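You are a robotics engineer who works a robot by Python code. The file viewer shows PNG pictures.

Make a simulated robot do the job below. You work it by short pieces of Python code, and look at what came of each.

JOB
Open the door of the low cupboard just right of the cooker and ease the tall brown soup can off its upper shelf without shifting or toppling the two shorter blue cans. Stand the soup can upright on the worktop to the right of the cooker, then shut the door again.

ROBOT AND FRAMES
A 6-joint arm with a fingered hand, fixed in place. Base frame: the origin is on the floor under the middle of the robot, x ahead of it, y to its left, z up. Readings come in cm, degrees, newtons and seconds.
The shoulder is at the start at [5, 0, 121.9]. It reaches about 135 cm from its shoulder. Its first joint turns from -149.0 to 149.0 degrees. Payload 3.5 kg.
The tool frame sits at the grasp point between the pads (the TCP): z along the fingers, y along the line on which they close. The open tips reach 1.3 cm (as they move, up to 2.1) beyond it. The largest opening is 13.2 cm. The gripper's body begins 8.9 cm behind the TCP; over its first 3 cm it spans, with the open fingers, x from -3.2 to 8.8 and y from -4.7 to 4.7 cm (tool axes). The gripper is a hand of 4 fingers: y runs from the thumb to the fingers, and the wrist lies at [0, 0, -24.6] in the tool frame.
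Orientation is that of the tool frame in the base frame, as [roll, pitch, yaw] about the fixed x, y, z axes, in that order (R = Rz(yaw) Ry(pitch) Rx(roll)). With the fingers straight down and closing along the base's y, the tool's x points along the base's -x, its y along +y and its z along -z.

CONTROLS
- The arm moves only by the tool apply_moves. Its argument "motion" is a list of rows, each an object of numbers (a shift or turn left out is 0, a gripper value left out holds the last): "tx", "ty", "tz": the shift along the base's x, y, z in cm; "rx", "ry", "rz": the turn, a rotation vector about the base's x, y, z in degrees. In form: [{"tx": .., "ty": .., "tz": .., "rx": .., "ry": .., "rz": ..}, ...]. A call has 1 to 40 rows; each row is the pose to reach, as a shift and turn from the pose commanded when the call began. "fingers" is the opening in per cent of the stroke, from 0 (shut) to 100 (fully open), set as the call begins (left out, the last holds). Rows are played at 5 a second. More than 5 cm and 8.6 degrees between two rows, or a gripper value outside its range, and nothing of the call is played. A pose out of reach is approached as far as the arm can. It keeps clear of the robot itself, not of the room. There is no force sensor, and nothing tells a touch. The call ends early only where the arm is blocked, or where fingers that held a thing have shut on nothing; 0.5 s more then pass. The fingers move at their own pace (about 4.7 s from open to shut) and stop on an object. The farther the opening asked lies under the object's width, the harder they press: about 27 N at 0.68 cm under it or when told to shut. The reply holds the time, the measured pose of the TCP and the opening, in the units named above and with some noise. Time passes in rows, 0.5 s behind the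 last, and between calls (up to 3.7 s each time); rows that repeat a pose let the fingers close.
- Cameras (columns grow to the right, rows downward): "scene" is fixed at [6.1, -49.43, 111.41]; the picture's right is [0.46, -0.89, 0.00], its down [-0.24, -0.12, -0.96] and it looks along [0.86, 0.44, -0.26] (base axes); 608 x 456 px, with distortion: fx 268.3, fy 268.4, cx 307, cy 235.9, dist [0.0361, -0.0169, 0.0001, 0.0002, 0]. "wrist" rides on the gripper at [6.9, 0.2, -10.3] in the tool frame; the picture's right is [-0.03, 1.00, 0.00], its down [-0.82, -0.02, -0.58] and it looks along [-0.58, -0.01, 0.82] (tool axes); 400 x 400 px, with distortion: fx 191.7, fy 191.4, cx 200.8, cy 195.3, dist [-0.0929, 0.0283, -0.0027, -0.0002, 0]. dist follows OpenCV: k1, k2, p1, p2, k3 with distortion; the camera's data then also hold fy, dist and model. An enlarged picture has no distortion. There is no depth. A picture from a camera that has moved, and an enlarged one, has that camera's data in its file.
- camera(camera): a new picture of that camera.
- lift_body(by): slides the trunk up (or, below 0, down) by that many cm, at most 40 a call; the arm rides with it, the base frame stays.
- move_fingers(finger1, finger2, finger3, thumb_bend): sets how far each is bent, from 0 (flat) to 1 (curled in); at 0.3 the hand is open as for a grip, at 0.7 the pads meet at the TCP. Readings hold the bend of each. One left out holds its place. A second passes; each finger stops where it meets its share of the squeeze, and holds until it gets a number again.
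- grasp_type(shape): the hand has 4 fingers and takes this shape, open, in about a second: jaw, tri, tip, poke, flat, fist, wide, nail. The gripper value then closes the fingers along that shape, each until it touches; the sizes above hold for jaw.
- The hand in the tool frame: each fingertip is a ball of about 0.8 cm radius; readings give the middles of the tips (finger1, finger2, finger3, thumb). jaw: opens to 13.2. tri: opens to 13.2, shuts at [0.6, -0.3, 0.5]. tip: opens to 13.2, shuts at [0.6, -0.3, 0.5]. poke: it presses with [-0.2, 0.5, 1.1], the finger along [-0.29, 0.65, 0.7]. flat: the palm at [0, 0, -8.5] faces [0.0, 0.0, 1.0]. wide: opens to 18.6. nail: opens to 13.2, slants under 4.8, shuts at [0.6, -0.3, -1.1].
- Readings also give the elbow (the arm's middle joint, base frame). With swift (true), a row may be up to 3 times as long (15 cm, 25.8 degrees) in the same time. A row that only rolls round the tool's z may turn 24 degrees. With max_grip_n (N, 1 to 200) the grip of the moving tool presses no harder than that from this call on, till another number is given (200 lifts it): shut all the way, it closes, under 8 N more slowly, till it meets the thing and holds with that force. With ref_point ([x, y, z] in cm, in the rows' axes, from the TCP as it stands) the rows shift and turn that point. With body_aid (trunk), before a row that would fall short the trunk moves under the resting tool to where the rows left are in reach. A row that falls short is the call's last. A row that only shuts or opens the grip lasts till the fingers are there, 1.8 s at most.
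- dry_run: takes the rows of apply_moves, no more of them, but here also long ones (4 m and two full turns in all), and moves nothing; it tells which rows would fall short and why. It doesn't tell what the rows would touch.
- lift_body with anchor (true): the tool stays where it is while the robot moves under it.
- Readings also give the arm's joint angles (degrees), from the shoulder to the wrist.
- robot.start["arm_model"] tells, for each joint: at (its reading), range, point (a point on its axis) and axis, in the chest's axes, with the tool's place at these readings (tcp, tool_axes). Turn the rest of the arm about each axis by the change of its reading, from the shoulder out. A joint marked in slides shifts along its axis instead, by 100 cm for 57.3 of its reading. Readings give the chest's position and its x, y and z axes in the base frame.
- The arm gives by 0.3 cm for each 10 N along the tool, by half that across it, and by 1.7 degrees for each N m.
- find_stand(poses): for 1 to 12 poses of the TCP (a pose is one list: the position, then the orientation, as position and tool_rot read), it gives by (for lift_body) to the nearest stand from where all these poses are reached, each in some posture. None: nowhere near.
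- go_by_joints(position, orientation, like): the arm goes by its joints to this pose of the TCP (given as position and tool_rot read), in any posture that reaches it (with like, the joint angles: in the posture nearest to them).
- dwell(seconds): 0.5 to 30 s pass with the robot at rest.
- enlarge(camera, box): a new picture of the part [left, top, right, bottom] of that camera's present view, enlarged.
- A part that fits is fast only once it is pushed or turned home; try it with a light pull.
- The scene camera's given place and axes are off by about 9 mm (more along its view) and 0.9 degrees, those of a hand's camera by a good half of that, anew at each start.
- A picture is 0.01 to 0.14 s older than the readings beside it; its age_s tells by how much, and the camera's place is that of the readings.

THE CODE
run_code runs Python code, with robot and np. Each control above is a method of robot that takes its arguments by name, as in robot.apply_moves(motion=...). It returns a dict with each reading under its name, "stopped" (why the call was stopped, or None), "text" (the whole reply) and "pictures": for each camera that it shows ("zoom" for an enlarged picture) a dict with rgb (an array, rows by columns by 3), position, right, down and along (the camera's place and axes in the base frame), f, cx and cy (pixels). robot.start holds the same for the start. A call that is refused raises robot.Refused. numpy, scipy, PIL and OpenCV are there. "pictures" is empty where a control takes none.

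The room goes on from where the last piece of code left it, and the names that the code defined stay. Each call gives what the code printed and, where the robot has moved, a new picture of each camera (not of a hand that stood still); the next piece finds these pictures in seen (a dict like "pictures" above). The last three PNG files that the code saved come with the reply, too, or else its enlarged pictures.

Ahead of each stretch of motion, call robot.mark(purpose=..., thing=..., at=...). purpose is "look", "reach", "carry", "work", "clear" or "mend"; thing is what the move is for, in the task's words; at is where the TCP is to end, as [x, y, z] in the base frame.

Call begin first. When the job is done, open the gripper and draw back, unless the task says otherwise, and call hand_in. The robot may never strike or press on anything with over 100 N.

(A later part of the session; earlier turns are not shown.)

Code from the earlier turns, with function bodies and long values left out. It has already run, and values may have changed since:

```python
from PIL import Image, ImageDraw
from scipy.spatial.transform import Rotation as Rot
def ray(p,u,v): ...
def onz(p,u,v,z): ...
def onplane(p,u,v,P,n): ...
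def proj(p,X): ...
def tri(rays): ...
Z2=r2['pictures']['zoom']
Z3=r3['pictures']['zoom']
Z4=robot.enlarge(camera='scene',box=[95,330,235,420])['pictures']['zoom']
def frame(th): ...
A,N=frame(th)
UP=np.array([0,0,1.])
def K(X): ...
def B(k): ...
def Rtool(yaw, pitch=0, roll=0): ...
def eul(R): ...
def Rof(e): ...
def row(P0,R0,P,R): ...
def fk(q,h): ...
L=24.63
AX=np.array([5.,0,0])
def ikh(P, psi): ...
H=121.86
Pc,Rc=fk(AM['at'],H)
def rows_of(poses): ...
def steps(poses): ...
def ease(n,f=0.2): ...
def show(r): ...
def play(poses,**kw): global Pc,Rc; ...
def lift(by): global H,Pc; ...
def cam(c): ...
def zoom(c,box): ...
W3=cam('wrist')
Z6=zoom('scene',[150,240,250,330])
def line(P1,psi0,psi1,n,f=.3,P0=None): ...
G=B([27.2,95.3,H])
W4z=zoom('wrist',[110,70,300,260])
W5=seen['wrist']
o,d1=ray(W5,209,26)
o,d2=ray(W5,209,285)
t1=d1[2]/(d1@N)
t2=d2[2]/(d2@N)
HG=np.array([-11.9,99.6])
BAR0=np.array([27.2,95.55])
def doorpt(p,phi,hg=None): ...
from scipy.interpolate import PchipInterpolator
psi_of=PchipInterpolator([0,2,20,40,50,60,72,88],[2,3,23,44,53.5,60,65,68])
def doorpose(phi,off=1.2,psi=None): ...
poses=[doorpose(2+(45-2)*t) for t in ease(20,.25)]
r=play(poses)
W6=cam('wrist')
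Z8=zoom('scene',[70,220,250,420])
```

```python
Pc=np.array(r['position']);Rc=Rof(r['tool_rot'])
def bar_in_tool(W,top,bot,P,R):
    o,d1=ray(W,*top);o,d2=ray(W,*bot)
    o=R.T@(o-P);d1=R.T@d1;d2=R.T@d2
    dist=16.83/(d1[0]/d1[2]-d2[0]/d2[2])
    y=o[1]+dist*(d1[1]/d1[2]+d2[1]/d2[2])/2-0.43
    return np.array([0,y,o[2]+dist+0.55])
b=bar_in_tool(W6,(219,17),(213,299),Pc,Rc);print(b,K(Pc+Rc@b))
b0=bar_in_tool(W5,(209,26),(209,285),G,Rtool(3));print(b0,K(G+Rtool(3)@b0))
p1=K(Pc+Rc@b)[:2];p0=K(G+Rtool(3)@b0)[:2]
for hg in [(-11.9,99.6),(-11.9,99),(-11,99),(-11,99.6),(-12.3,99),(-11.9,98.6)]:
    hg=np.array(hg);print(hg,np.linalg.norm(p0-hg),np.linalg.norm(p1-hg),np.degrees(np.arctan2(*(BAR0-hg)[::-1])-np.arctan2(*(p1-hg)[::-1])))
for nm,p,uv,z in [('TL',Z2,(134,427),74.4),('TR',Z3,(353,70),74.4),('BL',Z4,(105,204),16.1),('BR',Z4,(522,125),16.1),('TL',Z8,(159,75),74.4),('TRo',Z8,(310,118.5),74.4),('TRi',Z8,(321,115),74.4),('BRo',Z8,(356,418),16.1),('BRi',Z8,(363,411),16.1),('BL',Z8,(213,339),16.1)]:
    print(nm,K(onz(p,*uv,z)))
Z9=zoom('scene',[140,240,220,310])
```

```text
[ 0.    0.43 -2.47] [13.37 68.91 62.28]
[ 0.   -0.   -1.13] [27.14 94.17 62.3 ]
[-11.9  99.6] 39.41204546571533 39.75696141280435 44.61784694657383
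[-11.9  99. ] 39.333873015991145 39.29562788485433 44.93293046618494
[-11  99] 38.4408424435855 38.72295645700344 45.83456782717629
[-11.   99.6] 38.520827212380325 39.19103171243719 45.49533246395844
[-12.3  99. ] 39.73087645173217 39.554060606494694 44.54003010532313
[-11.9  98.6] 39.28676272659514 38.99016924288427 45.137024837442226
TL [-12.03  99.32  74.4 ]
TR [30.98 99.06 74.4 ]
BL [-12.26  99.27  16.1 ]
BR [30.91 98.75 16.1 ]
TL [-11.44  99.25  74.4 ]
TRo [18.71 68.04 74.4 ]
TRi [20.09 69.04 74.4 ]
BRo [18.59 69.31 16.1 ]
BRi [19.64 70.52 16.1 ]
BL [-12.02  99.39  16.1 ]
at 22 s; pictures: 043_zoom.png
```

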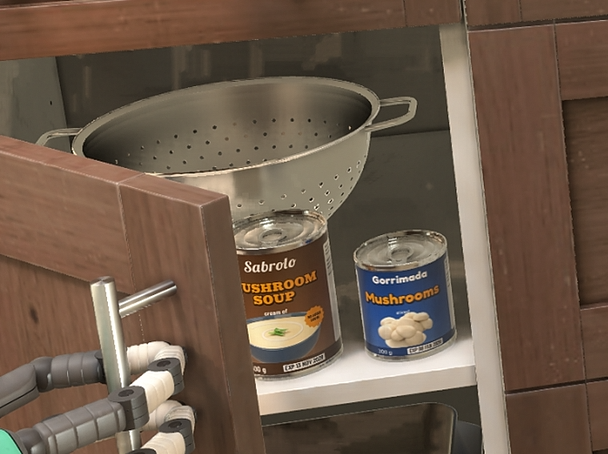

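```python
HG=np.array([-11.9,99.05]);BAR0=np.array([27.28,95.55])
def play(poses,**kw):
    global Pc,Rc
    r=robot.apply_moves(motion=rows_of(poses),**kw)
    if r['stopped'] is None: Pc,Rc=np.array(poses[-1][0]),poses[-1][1]
    else:
        Pc=np.array(r['position']);Rc=Rof(r['tool_rot'])
    show(r);return r
def ease2(n,f0,f1):
    t=(np.arange(n)+.5)/n;v=np.minimum(1,np.minimum(t/f0,(1-t)/f1));return np.cumsum(v)/v.sum()
print(K(doorpose(43)[0]),K(Pc))
poses=[doorpose(43+(83-43)*t) for t in ease2(22,.2,.5)]
print(steps(poses));d=robot.dry_run(motion=rows_of(poses))['text'];print(d)
if d.startswith('every'):
    r=play(poses)
    W7=cam('wrist');Z10=zoom('scene',[50,220,250,440]);Z11=zoom('scene',[130,240,220,310])
```

```text
[15.25 70.59 62.3 ] [14.88 70.9  62.27]
(np.float64(1.9170817133183073), np.float64(2.2545183838542995))
every row is in reach
fingertips at the last pose, as now bent (base frame): [[36.1, 48.6, 64.1], [35.9, 48.6, 60.5], [36.3, 49.5, 60.5], [36.4, 49.7, 64.1]]
stopped None | K [-9.64 60.15 62.5 ] yaw 67.4 pitch -0.0 roll -0.0 | cmd [-9.49 60.2  62.3 ] grip 0.31 q [-82.3, 0.0, 2.7, 3.8, 90.0, 104.7, 0.0] chest 62.32
  tips [[1.76, 0.09, 0.13], [-1.82, 0.55, 0.36], [-1.75, -0.44, 0.34], [1.76, -0.84, 0.35]] [0.73, 0.72, 0.72, 0.68]
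at 27 s; pictures: scene, wrist, 047_zoom.png, 048_zoom.png
```

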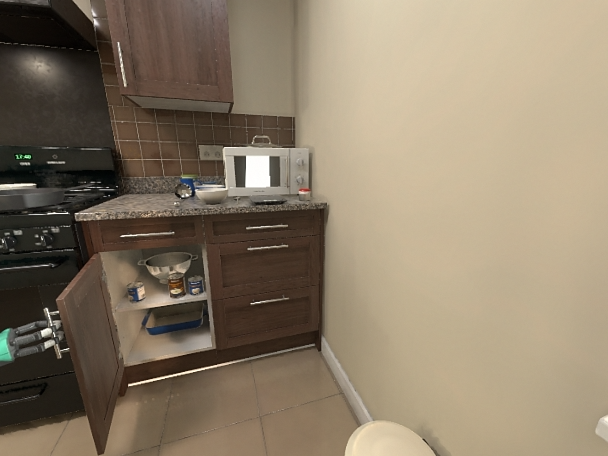

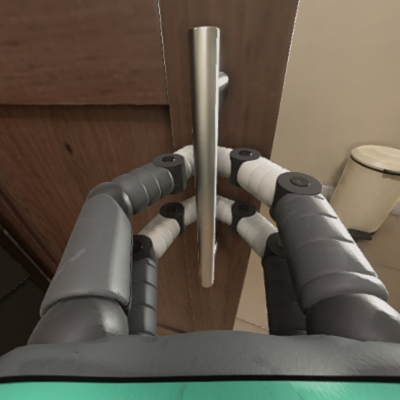

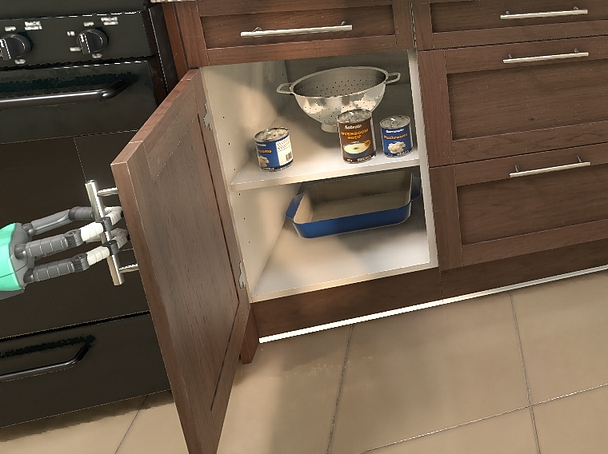

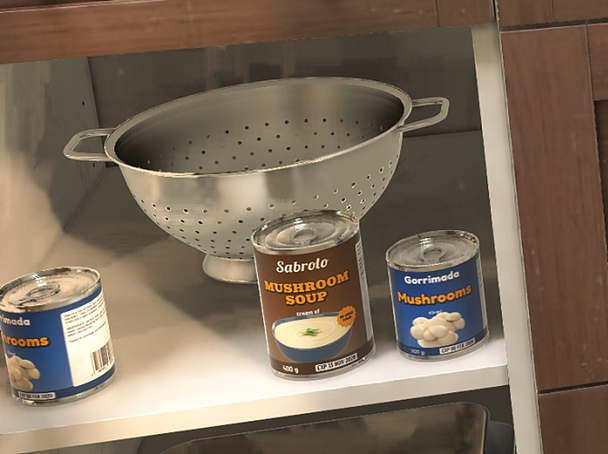

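```python
Zref=zoom('scene',[115,245,215,320])
b=bar_in_tool(W7,(206,27),(207,287),Pc,Rc);print(b,K(Pc+Rc@b))
for nm,p,uv,z in [('TRo',Z10,(111,165),74.4),('TRi',Z10,(126,162.5),74.4),('floorL',Z10,(252,297),17.8),('floorR',Z10,(431,262),17.8)]: print(nm,K(onz(p,*uv,z)))
for nd in (101,102,103,104):
    print(nd,K(onplane(Z10,231,184,N*nd,N)),K(onplane(Z11,505,365,N*nd,N)),K(onplane(Z11,0,432,N*nd,N)),K(onplane(Z11,472,27,N*nd,N)))
for z in (44.5,45,45.5,46):
    print(z,'brown front',K(onz(Z11,324,378,z)),'blueR front',K(onz(Z11,445,360,z)),'blueL',K(onz(Z11,66,403,z)),'colander',K(onz(Z11,255,283,z)))
Ztin=zoom('scene',[160,267,210,305])
```

```text
[ 0.   -0.   -1.32] [-10.71  59.69  62.3 ]
TRo [-5.77 55.44 74.4 ]
TRi [-4.21 55.66 74.4 ]
floorL [-10.04 100.61  17.8 ]
floorR [ 29.32 100.9   17.8 ]
101 [ -9.68 101.    46.87] [ 28.98 101.    46.67] [ -4.88 101.    46.91] [ 29.24 101.    73.87]
102 [-10.05 102.    46.38] [ 28.9  102.    46.18] [ -5.21 102.    46.42] [ 29.16 102.    73.58]
103 [-10.42 103.    45.89] [ 28.83 103.    45.69] [ -5.55 103.    45.93] [ 29.08 103.    73.3 ]
104 [-10.8 104.   45.4] [ 28.75 104.    45.2 ] [ -5.88 104.    45.44] [ 29.01 104.    73.01]
44.5 brown front [ 15.2  107.52  44.5 ] blueR front [ 24.04 107.78  44.5 ] blueL [ -3.02 109.29  44.5 ] colander [  7.21 128.11  44.5 ]
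45 brown front [ 15.38 106.49  45.  ] blueR front [ 24.15 106.75  45.  ] blueL [ -2.7  108.24  45.  ] colander [  7.45 126.92  45.  ]
45.5 brown front [ 15.56 105.46  45.5 ] blueR front [ 24.26 105.71  45.5 ] blueL [ -2.39 107.2   45.5 ] colander [  7.69 125.73  45.5 ]
46 brown front [ 15.74 104.43  46.  ] blueR front [ 24.38 104.68  46.  ] blueL [ -2.07 106.15  46.  ] colander [  7.93 124.55  46.  ]
at 27 s; pictures: 050_zoom.png, 051_zoom.png
```

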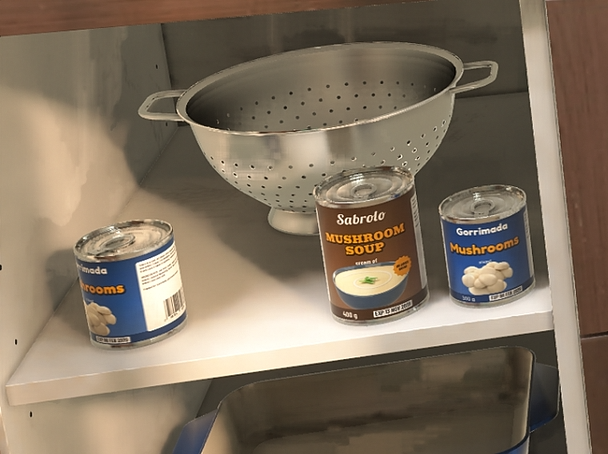

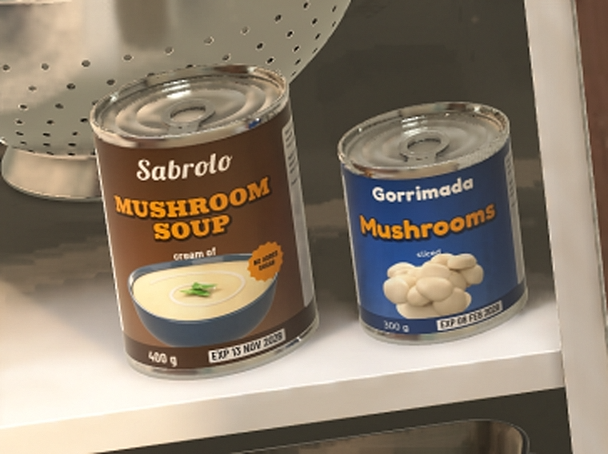

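```python
from scipy.optimize import least_squares
def circ(a,n,z,rad,m=360):
    t=np.linspace(0,2*np.pi,m);return np.outer(a+rad*np.cos(t),A)+np.outer(n+rad*np.sin(t),N)+z*UP
def cres(p,pts,a,n,z,rad):
    out=[]
    for uv in pts:
        k=K(onz(p,*uv,z));k2=K(onz(p,uv[0]+1,uv[1],z));k3=K(onz(p,uv[0],uv[1]+1,z))
        f=lambda k:np.hypot(k[0]-a,k[1]-n)-rad
        out.append(f(k)/np.hypot(f(k2)-f(k),f(k3)-f(k)))
    return out
brT=[(89,119),(288,87),(190,70),(240,66),(130,85),(150,143),(200,137),(250,121),(110,138)]
brB=[(126,358),(150,376),(190,380),(240,372),(290,351),(319,321)]
blT=[(337,150),(510,122),(420,104),(460,102),(370,119),(380,176),(430,172),(480,157)]
blB=[(361,322),(385,341),(420,344),(470,337),(510,317),(528,293)]
for zs in (45.5,46,46.5):
  for T,Bo,x0 in ((brT,brB,[15,108,3.7,11]),(blT,blB,[24,108,3.4,8.4])):
    f=least_squares(lambda x:cres(Ztin,T,x[0],x[1],zs+x[3],x[2])+cres(Ztin,Bo,x[0],x[1],zs,x[2]),x0);print(zs,f.x,np.abs(f.fun).max())
def overlay(p,curves,name,sc=2):
    im=Image.fromarray(p['rgb']).resize((p['rgb'].shape[1]*sc,p['rgb'].shape[0]*sc),Image.LANCZOS);d=ImageDraw.Draw(im)
    for c in curves:
        uv=(proj(p,c)+.5)*sc-.5;d.line([tuple(x) for x in uv],fill=(255,0,255),width=1)
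    im.save(name)
# arm cross-sections in the half-open picture
az=np.radians(52.6);u=np.array([np.cos(az),np.sin(az),0]);v=np.cross(UP,u)
def sect(rad,w,h): return np.array([AX+u*rad+v*w*i+UP*(62.3+h*j) for i,j in((1,1),(1,-1),(-1,-1),(-1,1),(1,1))])
overlay(Z8,[sect(35,5,6),sect(40,4,4),sect(50.9,4,4)],'arm.png')
```

```text
45.5 [ 15.05 109.15   3.82  10.81] 1.895333486660205
45.5 [ 23.96 109.23   3.52   7.97] 3.743412850754045
46 [ 15.24 108.09   3.79  10.73] 1.8953322403226391
46 [ 24.08 108.17   3.49   7.91] 3.743415477399971
46.5 [ 15.42 107.03   3.76  10.65] 1.8953340707261717
46.5 [ 24.19 107.11   3.46   7.85] 3.7434103954566704
at 27 s; pictures: arm.png
```

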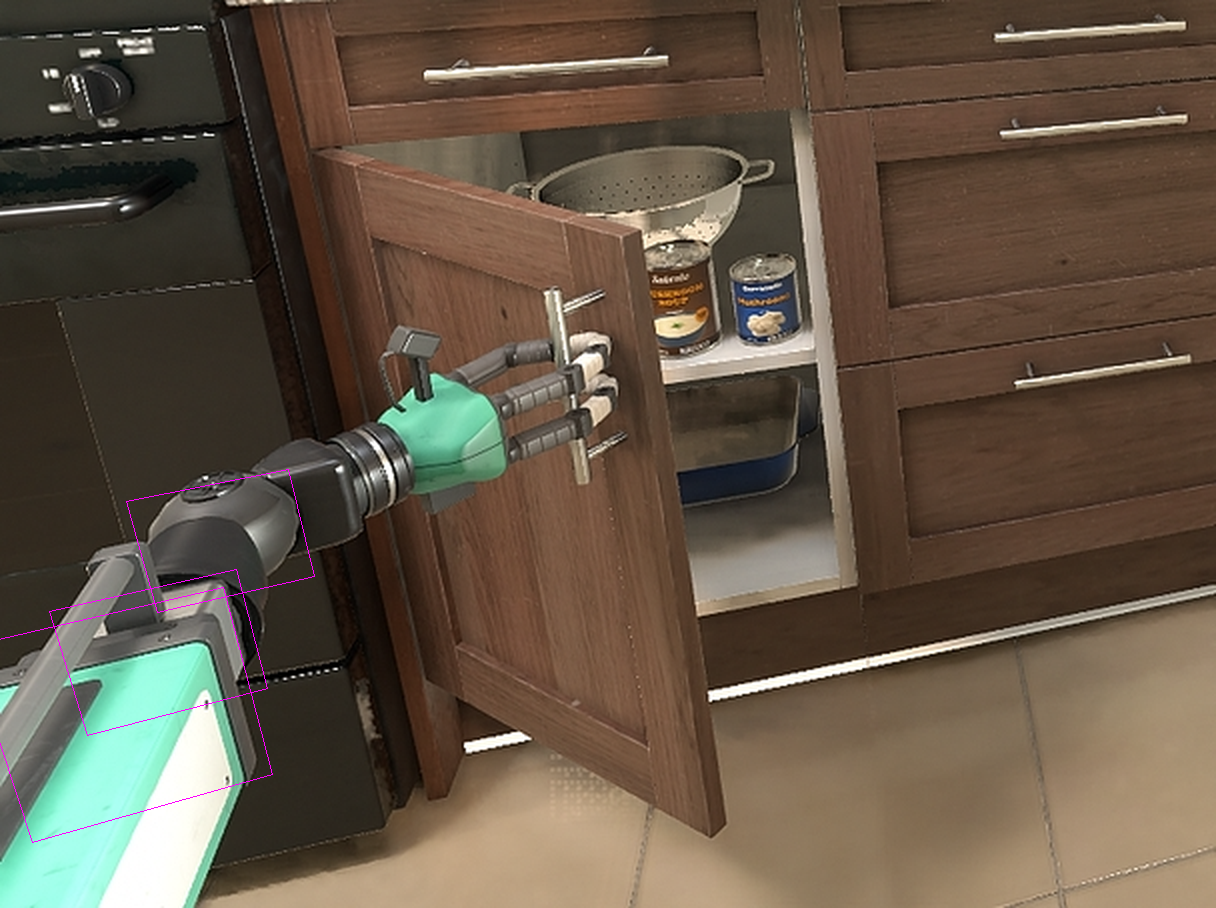

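```python
P3=B([26.62,82.02,62.3]);R3=Rtool(3)
for uv,x in [((349,188),3.0),((295,154.5),2.8),((130,160),2.8),((62,195),2.5)]:
    print(R3.T@(onz(W3,*uv,62.3+x)-P3)-[0,.43,0])
Wr=P3-L*R3[:,2]
for uv in [(289,385),(175,358),(270,415),(280,345)]:
    o,d=ray(Z6,*uv);print('ball',np.linalg.norm(np.cross(Wr-o,d)))
Ph=B([14.88,70.9,62.27]);Rh=Rtool(47)
for uv in [(217,256),(236,248)]:
    print('under',[Rh.T@(onplane(Z8,*uv,Ph+y*Rh[:,1],Rh[:,1])-Ph) for y in (0,1.5,3)])
def seg(a,b,ra,rb,m=12): 
    t=np.linspace(0,1,m)[:,None];return np.hstack([np.array(a)*(1-t)+np.array(b)*t,ra*(1-t)+rb*t])
def body2d(P,psi,w):
    p=K(P)[:2];z=np.array([np.sin(np.radians(psi)),np.cos(np.radians(psi))]);y=np.array([z[1],-z[0]])
    t=w/2+.8;k=max(t+0.6,3.8+.62*t);out={}
    for sg,nm in((1,'R'),(-1,'L')):
        f=lambda yy,zz:p+sg*yy*y+zz*z
        out[nm]=np.vstack([seg(f(t,.55),f(k,-3.6),.85,1.2),seg(f(k,-3.6),f(3,-8.9),1.2,1.3)])
    out['palm']=np.vstack([seg(p-10.5*z-3*y,p-10.5*z+3*y,2,2),seg(p-13*z,p-L*z,4,3.3)])
    wr=p-L*z;out['wrist']=np.array([[*wr,4.2]]);ax=K(AX)[:2];u=(wr-ax)/np.linalg.norm(wr-ax)
    out['arm']=seg(ax,wr-5*u,4.4,3.8,60)
    return out
def door2d(phi):
    return np.vstack([seg(doorpt((-11.3,99.9),phi),doorpt((30.3,99.9),phi),1,1,80),seg(doorpt(BAR0,phi),doorpt(BAR0,phi),.6,.6,1)])
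def gap(a,b): return float((np.linalg.norm(a[:,None,:2]-b[None,:,:2],axis=2)-a[:,None,2]-b[None,:,2]).min())
def yawof(R): z=K(R[:,2]);return float(np.degrees(np.arctan2(z[0],z[1])))
def polar(ay,rad,j6):
    ps=ay+j6;R=Rtool(ps);return AX+H*UP+rad*Rtool(ay)[:,2]+L*R[:,2],R
def topolar(P,R):
    q,rad=ikh(P,yawof(R));return np.array([q[0]+45,rad,q[5]])
print(topolar(*doorpose(90,psi=68)),topolar(*doorpose(90,off=-3,psi=66)))
```

```text
[ 3.    5.42 -4.5 ]
[ 2.8   4.79 -0.83]
[ 2.8  -4.14 -1.13]
[ 2.5  -6.46 -3.88]
ball 3.6698116135613432
ball 3.693255571877127
ball 3.5076590781273698
ball 3.579536983321526
under [array([ -5.12,  -0.  , -13.01]), array([ -4.23,   1.5 , -13.64]), array([ -3.33,   3.  , -14.27])]
under [array([ -5.36,   0.  , -10.39]), array([ -4.46,   1.5 , -11.06]), array([ -3.56,   3.  , -11.74])]
[-40.53  62.57 108.53] [-44.41  63.13 110.41]
at 27 s; pictures: none, as the robot has not moved
```

```python
def body2d(P,psi,w):
    p=K(P)[:2];z=np.array([np.sin(np.radians(psi)),np.cos(np.radians(psi))]);y=np.array([z[1],-z[0]])
    t=w/2+.8;k=5.7+.18*t;out={}
    for sg,nm in((1,'R'),(-1,'L')):
        f=lambda yy,zz:p+sg*yy*y+zz*z
        out[nm]=np.vstack([seg(f(t,.55),f(t+.45*(k-t)+.1,-1),.85,1.1),seg(f(t+.45*(k-t)+.1,-1),f(k,-3.9),1.1,1.2),seg(f(k,-3.9),f(3.3,-8.9),1.2,1.3)])
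    out['palm']=np.vstack([seg(p-10.5*z-3*y,p-10.5*z+3*y,2,2),seg(p-13*z,p-L*z,4,3.3)])
    wr=p-L*z;out['wrist']=np.array([[*wr,3.8]]);ax=K(AX)[:2];u=(wr-ax)/np.linalg.norm(wr-ax)
    out['arm']=seg(ax,wr-5*u,4.4,3.8,60)
    return out
def polarpath(wps,n,f0=.15,f1=.2):
    wps=np.array(wps,float);ps=[polar(*w) for w in wps]
    dist=lambda a,b:max(np.linalg.norm(b[0]-a[0]),0.55*np.degrees(Rot.from_matrix(b[1]@a[1].T).magnitude()))
    sarr=np.r_[0,np.cumsum([dist(a,b) for a,b in zip(ps,ps[1:])])]
    f=PchipInterpolator(sarr,wps)
    return [polar(*f(t*sarr[-1])) for t in ease2(n,f0,f1)]
look=topolar(B([10.5,93,H]),Rtool(30));print(look)
wps=[topolar(*doorpose(90,psi=68)),topolar(*doorpose(90,off=-3.2,psi=66)),(-46,58,111),(-42,50.5,111),(-30,48.3,110),(-10,48.3,104),(-2.5,52,82),(-3.5,61,52),look]
poses=polarpath(wps,32)
D=door2d(90)
for P,R in poses:
    bd=body2d(P,yawof(R),3);print(K(P),topolar(P,R),{k:round(gap(v,D),1) for k,v in bd.items()})
```

```text
[-4.49 68.34 34.49]
[-14.79  60.19  62.3 ] [-40.98  62.72 108.77] {'R': 0.5, 'L': 1.2, 'palm': 7.2, 'wrist': 19.5, 'arm': 18.2}
[-16.14  59.72  62.3 ] [-42.26  63.02 109.45] {'R': 0.7, 'L': 1.0, 'palm': 8.6, 'wrist': 21.0, 'arm': 19.4}
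[-17.77  58.89  62.3 ] [-43.97  63.19 110.32] {'R': 1.6, 'L': 1.7, 'palm': 10.5, 'wrist': 22.8, 'arm': 21.0}
[-18.27  57.59  62.3 ] [-45.24  62.29 110.78] {'R': 2.9, 'L': 1.9, 'palm': 11.5, 'wrist': 23.8, 'arm': 22.2}
[-15.9   54.27  62.3 ] [-46.    58.06 111.  ] {'R': 3.7, 'L': 1.9, 'palm': 10.9, 'wrist': 23.5, 'arm': 23.0}
[-12.89  52.16  62.3 ] [-45.28  54.71 111.  ] {'R': 4.7, 'L': 1.4, 'palm': 9.9, 'wrist': 22.4, 'arm': 22.5}
[-9.37 50.52 62.3 ] [-43.51  51.79 111.  ] {'R': 6.9, 'L': 0.9, 'palm': 8.9, 'wrist': 20.7, 'arm': 21.4}
[-6.47 49.78 62.3 ] [-41.29  50.17 110.99] {'R': 8.9, 'L': 0.7, 'palm': 7.1, 'wrist': 19.0, 'arm': 19.8}
[-3.01 49.59 62.3 ] [-37.76  49.15 110.77] {'R': 10.7, 'L': 1.4, 'palm': 5.0, 'wrist': 16.3, 'arm': 17.4}
[ 0.91 49.56 62.3 ] [-33.33  48.48 110.37] {'R': 10.8, 'L': 3.9, 'palm': 3.8, 'wrist': 12.8, 'arm': 14.6}
[ 4.47 49.69 62.3 ] [-28.96  48.3  109.87] {'R': 11.6, 'L': 5.9, 'palm': 4.5, 'wrist': 9.3, 'arm': 11.9}
[ 8.21 49.78 62.3 ] [-24.27  48.3  109.11] {'R': 13.2, 'L': 8.8, 'palm': 4.1, 'wrist': 5.9, 'arm': 9.4}
[12.19 49.68 62.3 ] [-19.31  48.3  108.  ] {'R': 15.6, 'L': 12.5, 'palm': 3.3, 'wrist': 3.1, 'arm': 7.7}
[15.95 49.47 62.3 ] [-14.63  48.3  106.5 ] {'R': 18.5, 'L': 16.3, 'palm': 2.7, 'wrist': 2.2, 'arm': 7.2}
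[19.09 49.36 62.3 ] [-10.77  48.3  104.55] {'R': 21.1, 'L': 19.5, 'palm': 3.8, 'wrist': 3.3, 'arm': 7.8}
[21.6  50.34 62.3 ] [ -7.72  48.61 100.9 ] {'R': 23.1, 'L': 21.8, 'palm': 5.3, 'wrist': 4.8, 'arm': 8.5}
[23.96 53.49 62.3 ] [-4.84 49.72 93.89] {'R': 24.7, 'L': 23.8, 'palm': 6.7, 'wrist': 6.2, 'arm': 9.1}
[25.41 57.56 62.3 ] [-2.89 51.16 86.06] {'R': 25.9, 'L': 24.9, 'palm': 7.9, 'wrist': 7.4, 'arm': 9.4}
[25.27 61.36 62.3 ] [-2.51 52.48 79.86] {'R': 26.1, 'L': 24.6, 'palm': 8.0, 'wrist': 7.5, 'arm': 9.0}
[24.53 64.92 62.3 ] [-2.58 53.8  74.52] {'R': 25.8, 'L': 23.8, 'palm': 7.9, 'wrist': 7.4, 'arm': 8.4}
[23.55 68.39 62.3 ] [-2.72 55.19 69.48] {'R': 25.4, 'L': 22.8, 'palm': 7.7, 'wrist': 7.2, 'arm': 7.8}
[22.36 71.78 62.3 ] [-2.91 56.66 64.68] {'R': 24.8, 'L': 21.7, 'palm': 7.4, 'wrist': 6.9, 'arm': 7.3}
[21.   75.09 62.3 ] [-3.12 58.19 60.03] {'R': 24.1, 'L': 20.5, 'palm': 7.1, 'wrist': 6.6, 'arm': 6.9}
[19.49 78.33 62.3 ] [-3.34 59.77 55.46] {'R': 23.2, 'L': 19.2, 'palm': 6.8, 'wrist': 6.3, 'arm': 6.6}
[17.85 81.5  62.3 ] [-3.55 61.4  50.91] {'R': 22.3, 'L': 17.8, 'palm': 6.5, 'wrist': 6.0, 'arm': 6.3}
[16.08 84.61 62.3 ] [-3.77 63.1  46.44] {'R': 21.2, 'L': 16.4, 'palm': 6.1, 'wrist': 5.6, 'arm': 6.0}
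[14.46 87.24 62.3 ] [-3.97 64.64 42.69] {'R': 20.2, 'L': 15.1, 'palm': 5.8, 'wrist': 5.3, 'arm': 5.7}
[13.08 89.35 62.3 ] [-4.15 65.95 39.69] {'R': 19.3, 'L': 14.0, 'palm': 5.5, 'wrist': 5.0, 'arm': 5.4}
[11.96 90.97 62.3 ] [-4.3  66.99 37.4 ] {'R': 18.6, 'L': 13.1, 'palm': 5.3, 'wrist': 4.8, 'arm': 5.1}
[11.16 92.1  62.3 ] [-4.4  67.74 35.78] {'R': 18.1, 'L': 12.5, 'palm': 5.1, 'wrist': 4.6, 'arm': 5.0}
[10.66 92.78 62.3 ] [-4.47 68.19 34.81] {'R': 17.8, 'L': 12.1, 'palm': 5.0, 'wrist': 4.5, 'arm': 4.9}
[10.5 93.  62.3] [-4.49 68.34 34.49] {'R': 17.7, 'L': 11.9, 'palm': 4.9, 'wrist': 4.4, 'arm': 4.8}
at 27 s; pictures: none, as the robot has not moved
```

```python
wps=[topolar(*doorpose(90,psi=68)),topolar(*doorpose(90,off=-3.2,psi=66)),(-46.5,57,111.5),(-45.5,50.3,112),(-40,48.2,112),(-26,48.2,112),(-10,48.2,102),(-3,50.5,72),(-2.5,57,33)]
swing=polarpath(wps,30,.12,.15)
print([round(min(gap(v,D) for v in body2d(P,yawof(R),3).values()),1) for P,R in swing])
robot.mark(purpose='work',thing='cupboard door (pull open)',at=[float(v) for v in doorpose(90,psi=68)[0]])
p83=float(psi_of(83))
r=play([doorpose(83+7*t,psi=p83+(68-p83)*t) for t in ease2(8,.25,.7)])
W8=cam('wrist')
robot.mark(purpose='clear',thing='handle of the cupboard door',at=[float(v) for v in polar(*wps[3])[0]])
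r=play([(Pc,Rc)],fingers=23)
print(steps(swing),robot.dry_run(motion=rows_of(swing))['text'])
Z12=zoom('scene',[0,230,200,455])
```

```text
[0.6, 0.7, 1.9, 1.8, 2.5, 2.4, 2.7, 2.9, 2.2, 3.1, 4.4, 5.1, 4.6, 3.6, 2.3, 2.8, 4.0, 5.2, 6.3, 7.2, 7.5, 7.4, 7.4, 7.3, 7.4, 7.4, 7.3, 7.3, 7.3, 7.3]
stopped None | K [-14.18  60.22  62.32] yaw 67.9 pitch -0.0 roll -0.0 | cmd [-14.29  60.32  62.3 ] grip 1.04 q [-85.6, 0.0, 3.6, 4.7, 90.0, 108.4, 0.0] chest 62.32
  tips [[1.74, 0.32, 0.21], [-1.85, 0.68, 0.16], [-1.79, -0.47, 0.12], [1.78, -0.86, 0.2]] [0.73, 0.72, 0.72, 0.67]
stopped None | K [-14.17  60.23  62.32] yaw 67.8 pitch -0.0 roll -0.1 | cmd [-14.29  60.32  62.3 ] grip 3.69 q [-85.6, 0.0, 3.6, 4.7, 90.0, 108.4, 0.0] chest 62.32
  tips [[1.82, 2.52, 0.54], [-1.82, 2.56, 0.47], [-1.82, -2.58, 0.53], [1.78, -2.6, 0.54]] [0.59, 0.59, 0.59, 0.59]
(np.float64(3.9770569861676157), np.float64(6.790908913938568)) would fall short: row 9, 10, 11, 12, 13, 14, 15, 16, 17, 18 (row 9: joint 2, 3 at its end (1 is at the shoulder); short by 1.3 cm and 1.0 degrees; another posture of the arm reaches the last pose; with body_aid the robot looks for a place from which the rows are in reach)
fingertips at the last pose, as now bent (base frame): [[68.4, 45.8, 64.1], [68.4, 45.8, 60.5], [67.1, 50.7, 60.5], [67.1, 50.7, 64.1]]
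at 31 s; pictures: scene, wrist, 056_zoom.png
```

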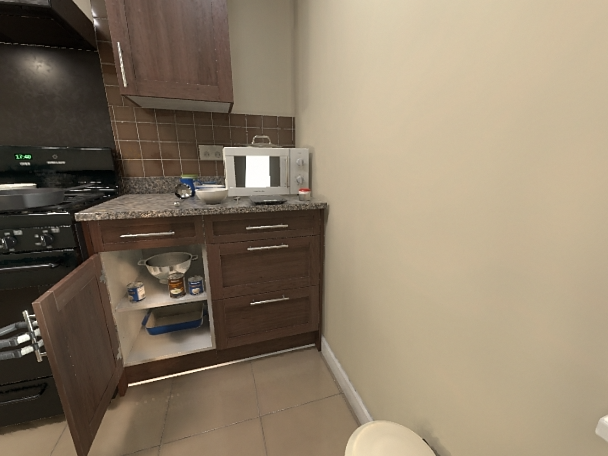

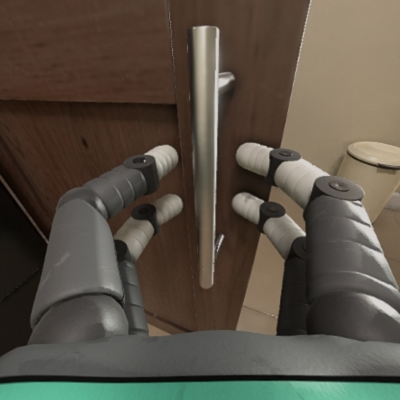

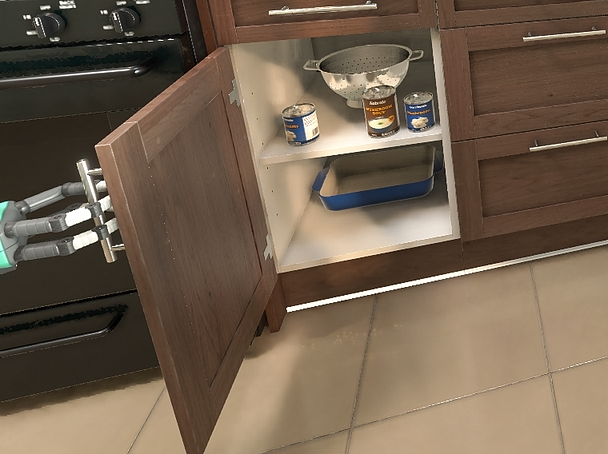

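```python
for rad in (48.2,48.6,49,49.4,49.8):
    print(rad,robot.dry_run(motion=rows_of([polar(-42,56,110),polar(-40,rad,110),polar(-38,rad,110),polar(-36,rad,110)]))['text'].split('\n')[0][:150])
for nm,p,uv,z in [('TRo',Z12,(94.5,146.5),74.4),('TRi',Z12,(109.5,144.5),74.4)]:
    k=K(onz(p,*uv,z));print(nm,k,np.linalg.norm(k[:2]-K(AX)[:2]))
W9=seen['wrist'];Pm=np.array(r['position'])
b=bar_in_tool(W9,(203,26),(206,289),Pm,Rc);BAR90=K(Pm+Rc@b);print(b,BAR90)
for uv in [(310,0),(283,140),(236,328)]:
    print(K(onplane(W9,*uv,A*(BAR90[0]+3.5)+.43*Rc[:,1],A)-.43*Rc[:,1]))
```

```text
48.2 would fall short: row 2, 3, 4 (row 2: joint 2, 3 at its end (1 is at the shoulder); short by 0.6 cm and 0.0 degrees; no clear posture reaches the last
48.6 every row is in reach
49 every row is in reach
49.4 every row is in reach
49.8 every row is in reach
TRo [-10.96  55.12  74.4 ] 53.578998337846755
TRi [-9.36 55.17 74.4 ] 53.21499696992594
[ 0.   -0.12 -1.53] [-15.64  59.77  62.32]
[-12.14  56.27  71.5 ]
[-12.14  56.2   65.45]
[-12.14  56.42  36.85]
at 31 s; pictures: scene, wrist
```

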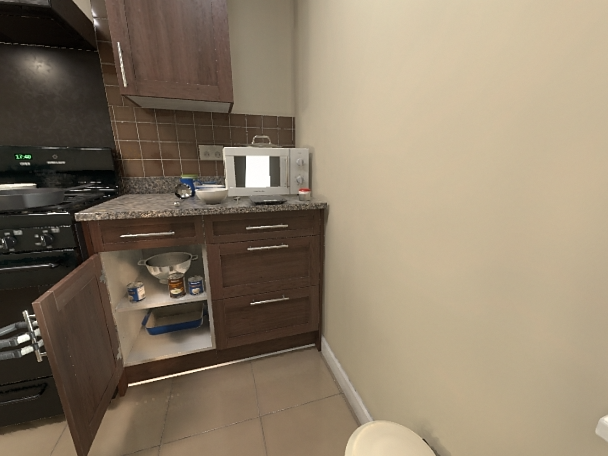

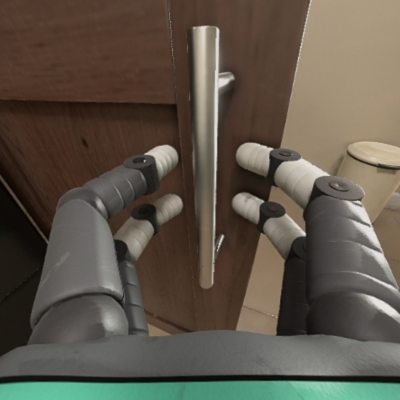

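```python
D=door2d(90.3)
wps=[topolar(Pc,Rc),topolar(*doorpose(90,off=-3.4,psi=65.5)),(-47,57,110),(-46.5,51,110),(-41,49,110),(-26,49,110),(-10,49,102),(-3,51.2,72),(-2.5,57,33)]
swing=polarpath(wps,32,.12,.15)
print([round(min(gap(v,D) for v in body2d(P,yawof(R),3.6).values()),1) for P,R in swing])
d=robot.dry_run(motion=rows_of(swing))['text'];print(steps(swing),d)
if d.startswith('every'):
    robot.mark(purpose='reach',thing='tall brown soup can',at=[float(v) for v in B([15.2,108.1,52.7])])
    r=play(swing)
    W10=cam('wrist');W10z=zoom('wrist',[60,70,240,250])
```

```text
[0.2, 1.1, 1.7, 2.3, 2.1, 2.6, 2.5, 2.3, 1.4, 0.9, 2.5, 3.3, 3.9, 3.5, 2.8, 1.6, 2.1, 3.3, 4.6, 5.8, 6.9, 7.5, 7.5, 7.5, 7.5, 7.5, 7.6, 7.6, 7.5, 7.5, 7.5, 7.5]
(np.float64(3.6587612486150567), np.float64(6.588852427631605)) every row is in reach
fingertips at the last pose, as now bent (base frame): [[68.4, 45.8, 64.1], [68.4, 45.8, 60.5], [67.1, 50.7, 60.5], [67.1, 50.7, 64.1]]
stopped None | K [13.46 81.63 62.32] yaw 30.4 pitch 0.1 roll 0.2 | cmd [13.55 81.7  62.3 ] grip 3.28 q [-47.5, 0.0, 2.5, 2.7, 90.2, 33.1, -0.4] chest 62.32
  tips [[1.83, 2.36, 0.52], [-1.82, 2.42, 0.49], [-1.85, -2.32, 0.5], [1.82, -2.42, 0.44]] [0.61, 0.61, 0.61, 0.6]
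at 38 s; pictures: scene, wrist, 067_zoom.png
```

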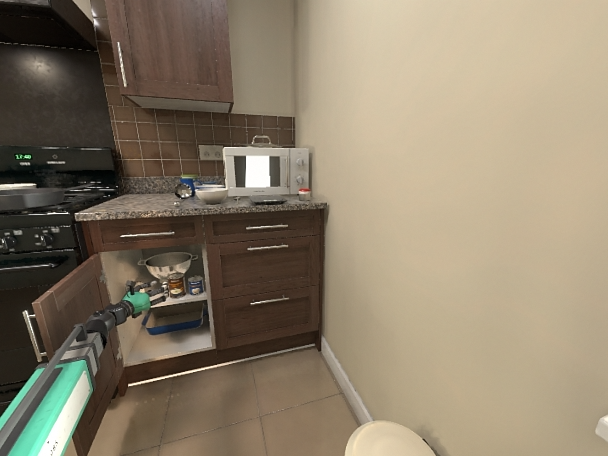

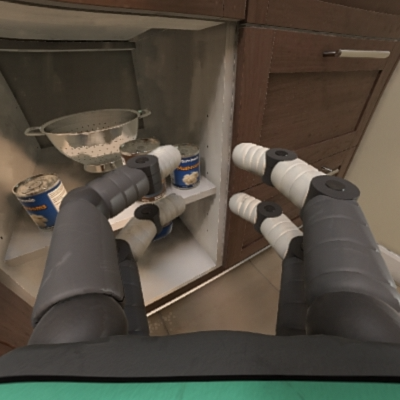

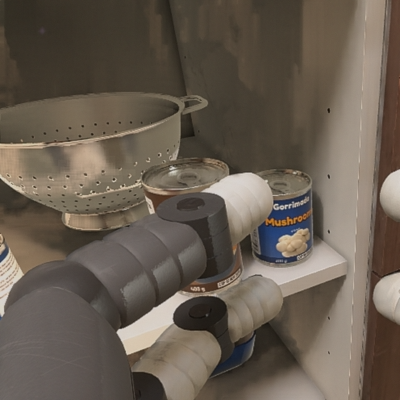

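```python
def fix(W):
    W=dict(W);W['position']=np.array(W['position'])-0.43*np.array(W['right'])+0.22*np.array(W['down']);return W
Wz=fix(W10z)
X,e=tri([ray(Wz,347,260),ray(Z11,505,365)]);print('shelf corner~',K(X),e)
for z in (45.5,46,46.5):print(z,K(onz(Wz,347,260,z)),K(onz(Wz,124,343,z)))
wbrT=[(141,179),(229,168),(180,159),(200,157.5),(170,193),(195,188)]
wblB=[(256,259),(280,266),(300,263),(313,251)];wblT=[(312,181),(280,169),(285,197),(303,192)]
def res(x):
    zs=x[0];b=x[1:5];c=x[5:9]
    return np.r_[np.array(cres(Ztin,brT,b[0],b[1],zs+b[3],b[2])+cres(Ztin,brB,b[0],b[1],zs,b[2])+cres(Ztin,blT,c[0],c[1],zs+c[3],c[2])+cres(Ztin,blB,c[0],c[1],zs,c[2]))/4,
      cres(Wz,wbrT,b[0],b[1],zs+b[3],b[2]),cres(Wz,wblT,c[0],c[1],zs+c[3],c[2]),cres(Wz,wblB,c[0],c[1],zs,c[2])]
f=least_squares(res,[46,15.2,108,3.8,10.7,24,108,3.5,7.9]);print(f.x,np.abs(f.fun).max());x=f.x
overlay(Wz,[circ(x[1],x[2],x[0],x[3]),circ(x[1],x[2],x[0]+x[4],x[3]),circ(x[5],x[6],x[0],x[7]),circ(x[5],x[6],x[0]+x[8],x[7])],'o.png')
Z13=zoom('scene',[0,230,200,455]);Image.fromarray(Z13['rgb']).save('z.png')
```

```text
shelf corner~ [ 28.84 102.18  45.96] [0.12933659397758718, 0.12933659397760497]
45.5 [ 29.12 102.56  45.5 ] [  6.12 101.94  45.5 ]
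46 [ 28.67 101.93  46.  ] [  6.16 101.32  46.  ]
46.5 [ 28.21 101.29  46.5 ] [  6.2 100.7  46.5]
[ 46.04  15.3  108.     3.81  10.45  24.02 107.85   3.56   7.75] 3.815599408714226
at 38 s; pictures: o.png, z.png
```

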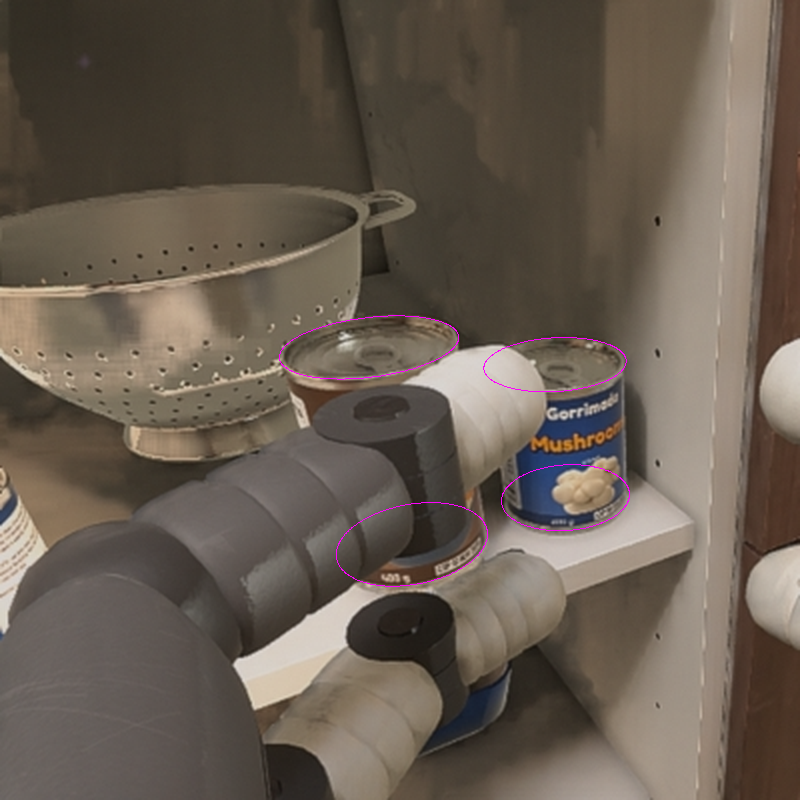

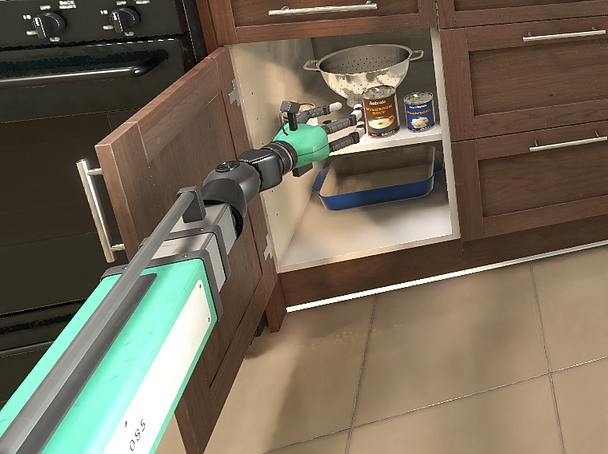

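```python
r=lift(52.6-H)
W11z=zoom('wrist',[60,30,240,210]);Wz2=fix(W11z)
overlay(Wz2,[circ(x[1],x[2],x[0],x[3]),circ(x[1],x[2],x[0]+x[4],x[3]),circ(x[5],x[6],x[0],x[7]),circ(x[5],x[6],x[0]+x[8],x[7])],'o.png')
lT=[(73,251),(172,228),(120,222),(125,259),(90,261),(155,249)];lB=[(91,339),(120,349),(160,341),(187,317)]
f=least_squares(lambda y:cres(Zref,lT,y[0],y[1],46+y[3],y[2])+cres(Zref,lB,y[0],y[1],46,y[2]),[-3,110,3.5,8]);print('left blue',f.x);LB=f.x
cT=[(177,110),(463,72),(350,42),(300,133),(220,128),(400,114),(250,60)]
for zc in (56,57,58,59):
    f=least_squares(lambda y:cres(Zref,cT,y[0],y[1],zc,y[2]),[6,130,12]);print('colander',zc,f.x)
OBS={'door':door2d(90.3),'can':np.array([[15.3,108,3.8]]),'blueR':np.array([[24.02,107.9,3.55]]),'blueL':np.array([LB[:3]]),'col':np.array([[6.5,129,12.7]]),'side':seg((-11,101),(-11,140),1,1)}
def clear(P,R,w):
    bd=np.vstack(list(body2d(P,yawof(R),w).values()));return {k:round(gap(bd,o),1) for k,o in OBS.items()}
def cart(wps,n,f0=.2,f1=.3):
    wps=np.array(wps,float);sarr=np.r_[0,np.cumsum(np.maximum(np.linalg.norm(np.diff(wps[:,:2],axis=0),axis=1),.4*np.abs(np.diff(wps[:,2]))))]
    f=PchipInterpolator(sarr,wps)
    return [(B([*f(t*sarr[-1])[:2],H]),Rtool(f(t*sarr[-1])[2])) for t in ease2(n,f0,f1)]
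here=lambda:(*K(Pc)[:2],yawof(Rc))
for P,R in cart([here(),(11.3,100.5,36),(12.7,104.8,40),(15.3,108,43)],16): print(K(P),round(yawof(R)),clear(P,R,10.6))
```

```text
stopped None | K [13.55 81.64 52.49] yaw 30.5 pitch 0.1 roll 0.2 | cmd [13.55 81.7  52.6 ] grip 3.28 q [-47.5, 0.0, 2.5, 2.7, 90.1, 33.1, -0.3] chest 52.6
  tips [[1.83, 2.36, 0.52], [-1.82, 2.42, 0.49], [-1.85, -2.32, 0.5], [1.82, -2.42, 0.44]] [0.61, 0.61, 0.61, 0.6]
left blue [ -2.9  109.47   3.44   7.8 ]
colander 56 [  7.93 137.97  12.67]
colander 57 [  8.49 134.93  12.45]
colander 58 [  9.06 131.88  12.22]
colander 59 [  9.62 128.84  11.99]
[13.42 82.07 52.6 ] 31 {'door': 7.4, 'can': 18.7, 'blueR': 22.8, 'blueL': 22.1, 'col': 29.9, 'side': 22.5}
[13.08 83.17 52.6 ] 31 {'door': 7.0, 'can': 17.8, 'blueR': 22.1, 'blueL': 20.9, 'col': 28.7, 'side': 21.5}
[12.58 85.   52.6 ] 31 {'door': 6.4, 'can': 16.2, 'blueR': 20.9, 'blueL': 19.1, 'col': 26.9, 'side': 20.0}
[12.1  87.31 52.6 ] 31 {'door': 5.8, 'can': 14.3, 'blueR': 19.5, 'blueL': 16.8, 'col': 24.5, 'side': 18.2}
[11.75 89.61 52.6 ] 32 {'door': 5.3, 'can': 12.3, 'blueR': 17.7, 'blueL': 14.6, 'col': 22.2, 'side': 16.4}
[11.53 91.89 52.6 ] 32 {'door': 4.8, 'can': 10.4, 'blueR': 15.7, 'blueL': 12.5, 'col': 19.8, 'side': 14.9}
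[11.39 94.15 52.6 ] 33 {'door': 4.3, 'can': 8.7, 'blueR': 13.7, 'blueL': 10.5, 'col': 17.5, 'side': 13.7}
[11.32 96.4  52.6 ] 34 {'door': 3.9, 'can': 7.0, 'blueR': 11.8, 'blueL': 8.6, 'col': 15.2, 'side': 12.9}
[11.3  98.63 52.6 ] 35 {'door': 3.5, 'can': 5.6, 'blueR': 10.0, 'blueL': 6.9, 'col': 12.9, 'side': 12.4}
[ 11.31 100.86  52.6 ] 36 {'door': 3.1, 'can': 4.5, 'blueR': 8.2, 'blueL': 5.3, 'col': 10.5, 'side': 12.3}
[ 11.92 103.11  52.6 ] 38 {'door': 3.0, 'can': 3.2, 'blueR': 6.3, 'blueL': 4.1, 'col': 8.2, 'side': 11.7}
[ 12.83 105.05  52.6 ] 40 {'door': 3.2, 'can': 2.3, 'blueR': 4.5, 'blueL': 3.9, 'col': 6.1, 'side': 10.9}
[ 13.75 106.41  52.6 ] 42 {'door': 3.7, 'can': 1.6, 'blueR': 3.0, 'blueL': 4.5, 'col': 4.8, 'side': 10.4}
[ 14.57 107.32  52.6 ] 42 {'door': 4.3, 'can': 1.4, 'blueR': 1.9, 'blueL': 5.1, 'col': 4.1, 'side': 10.1}
[ 15.11 107.83  52.6 ] 43 {'door': 4.7, 'can': 1.4, 'blueR': 1.2, 'blueL': 5.6, 'col': 3.7, 'side': 9.8}
[ 15.3 108.   52.6] 43 {'door': 4.8, 'can': 1.5, 'blueR': 0.9, 'blueL': 5.7, 'col': 3.6, 'side': 9.7}
at 39 s; pictures: scene, wrist, o.png
```

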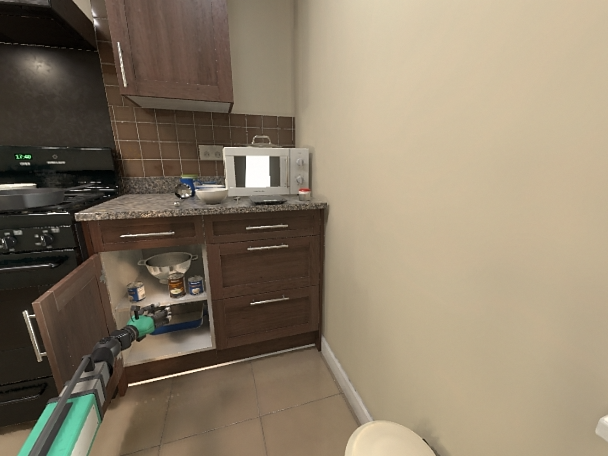

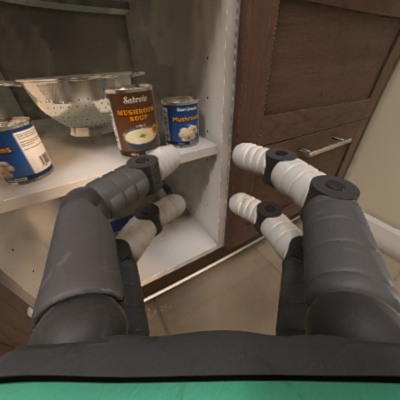

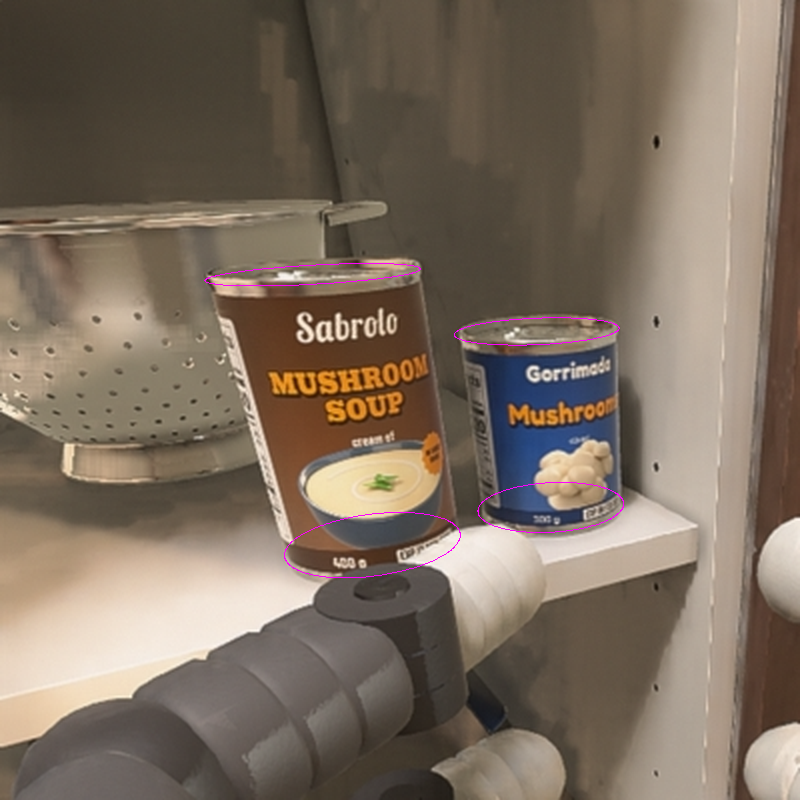

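```python
for P,R in cart([(11.9,101.5,40),(13.3,105.6,45),(15.3,108,48)],8): print(K(P),round(yawof(R)),clear(P,R,10.0))
poses=cart([here(),(11.9,101.5,40)],12,.3,.4)
print([min(clear(P,R,10).values()) for P,R in poses])
d=robot.dry_run(motion=rows_of(poses))['text'];print(steps(poses),d)
if d.startswith('every'):
    r=play(poses,fingers=76)
    W12=fix(cam('wrist'))
    CANS=[circ(x[1],x[2],x[0],x[3]),circ(x[1],x[2],x[0]+x[4],x[3]),circ(x[5],x[6],x[0],x[7]),circ(x[5],x[6],x[0]+x[8],x[7])]
    overlay(W12,CANS,'o.png')
    Z14=zoom('scene',[95,245,215,335]);overlay(Z14,[],'z.png')
```

```text
[ 11.96 101.9   52.6 ] 40 {'door': 2.3, 'can': 3.0, 'blueR': 7.5, 'blueL': 4.8, 'col': 9.4, 'side': 11.8}
[ 12.24 103.05  52.6 ] 42 {'door': 2.1, 'can': 2.4, 'blueR': 6.5, 'blueL': 4.3, 'col': 8.2, 'side': 11.1}
[ 12.65 104.21  52.6 ] 43 {'door': 2.1, 'can': 1.9, 'blueR': 5.5, 'blueL': 4.0, 'col': 7.0, 'side': 10.3}
[ 13.15 105.3   52.6 ] 45 {'door': 2.2, 'can': 1.5, 'blueR': 4.5, 'blueL': 4.1, 'col': 5.9, 'side': 9.6}
[ 13.75 106.32  52.6 ] 46 {'door': 2.4, 'can': 1.3, 'blueR': 3.5, 'blueL': 4.5, 'col': 4.9, 'side': 8.9}
[ 14.54 107.27  52.6 ] 47 {'door': 2.8, 'can': 1.2, 'blueR': 2.4, 'blueL': 5.1, 'col': 4.1, 'side': 8.1}
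[ 15.1  107.82  52.6 ] 48 {'door': 3.2, 'can': 1.2, 'blueR': 1.7, 'blueL': 5.0, 'col': 3.7, 'side': 7.7}
[ 15.3 108.   52.6] 48 {'door': 3.3, 'can': 1.2, 'blueR': 1.5, 'blueL': 5.0, 'col': 3.6, 'side': 7.6}
[7.4, 7.1, 6.7, 6.0, 5.4, 4.7, 4.1, 3.5, 3.0, 2.7, 2.5, 2.4]
(np.float64(2.5382619304707266), np.float64(1.2138420585625587)) every row is in reach
fingertips at the last pose, as now bent (base frame): [[80.8, 61.1, 54.4], [80.8, 61.1, 50.8], [80.4, 65.7, 50.8], [80.4, 65.8, 54.4]]
stopped None | K [ 11.77 101.42  52.63] yaw 40.0 pitch 0.2 roll 0.1 | cmd [ 11.9 101.5  52.6] grip 9.95 q [-50.4, 0.0, 8.9, 9.1, 90.3, 45.4, -0.3] chest 52.69
  tips [[1.86, 5.82, 0.46], [-1.82, 5.79, 0.54], [-1.8, -5.81, 0.58], [1.67, -5.77, 0.61]] [0.4, 0.4, 0.4, 0.4]
at 42 s; pictures: scene, wrist, o.png, z.png
```

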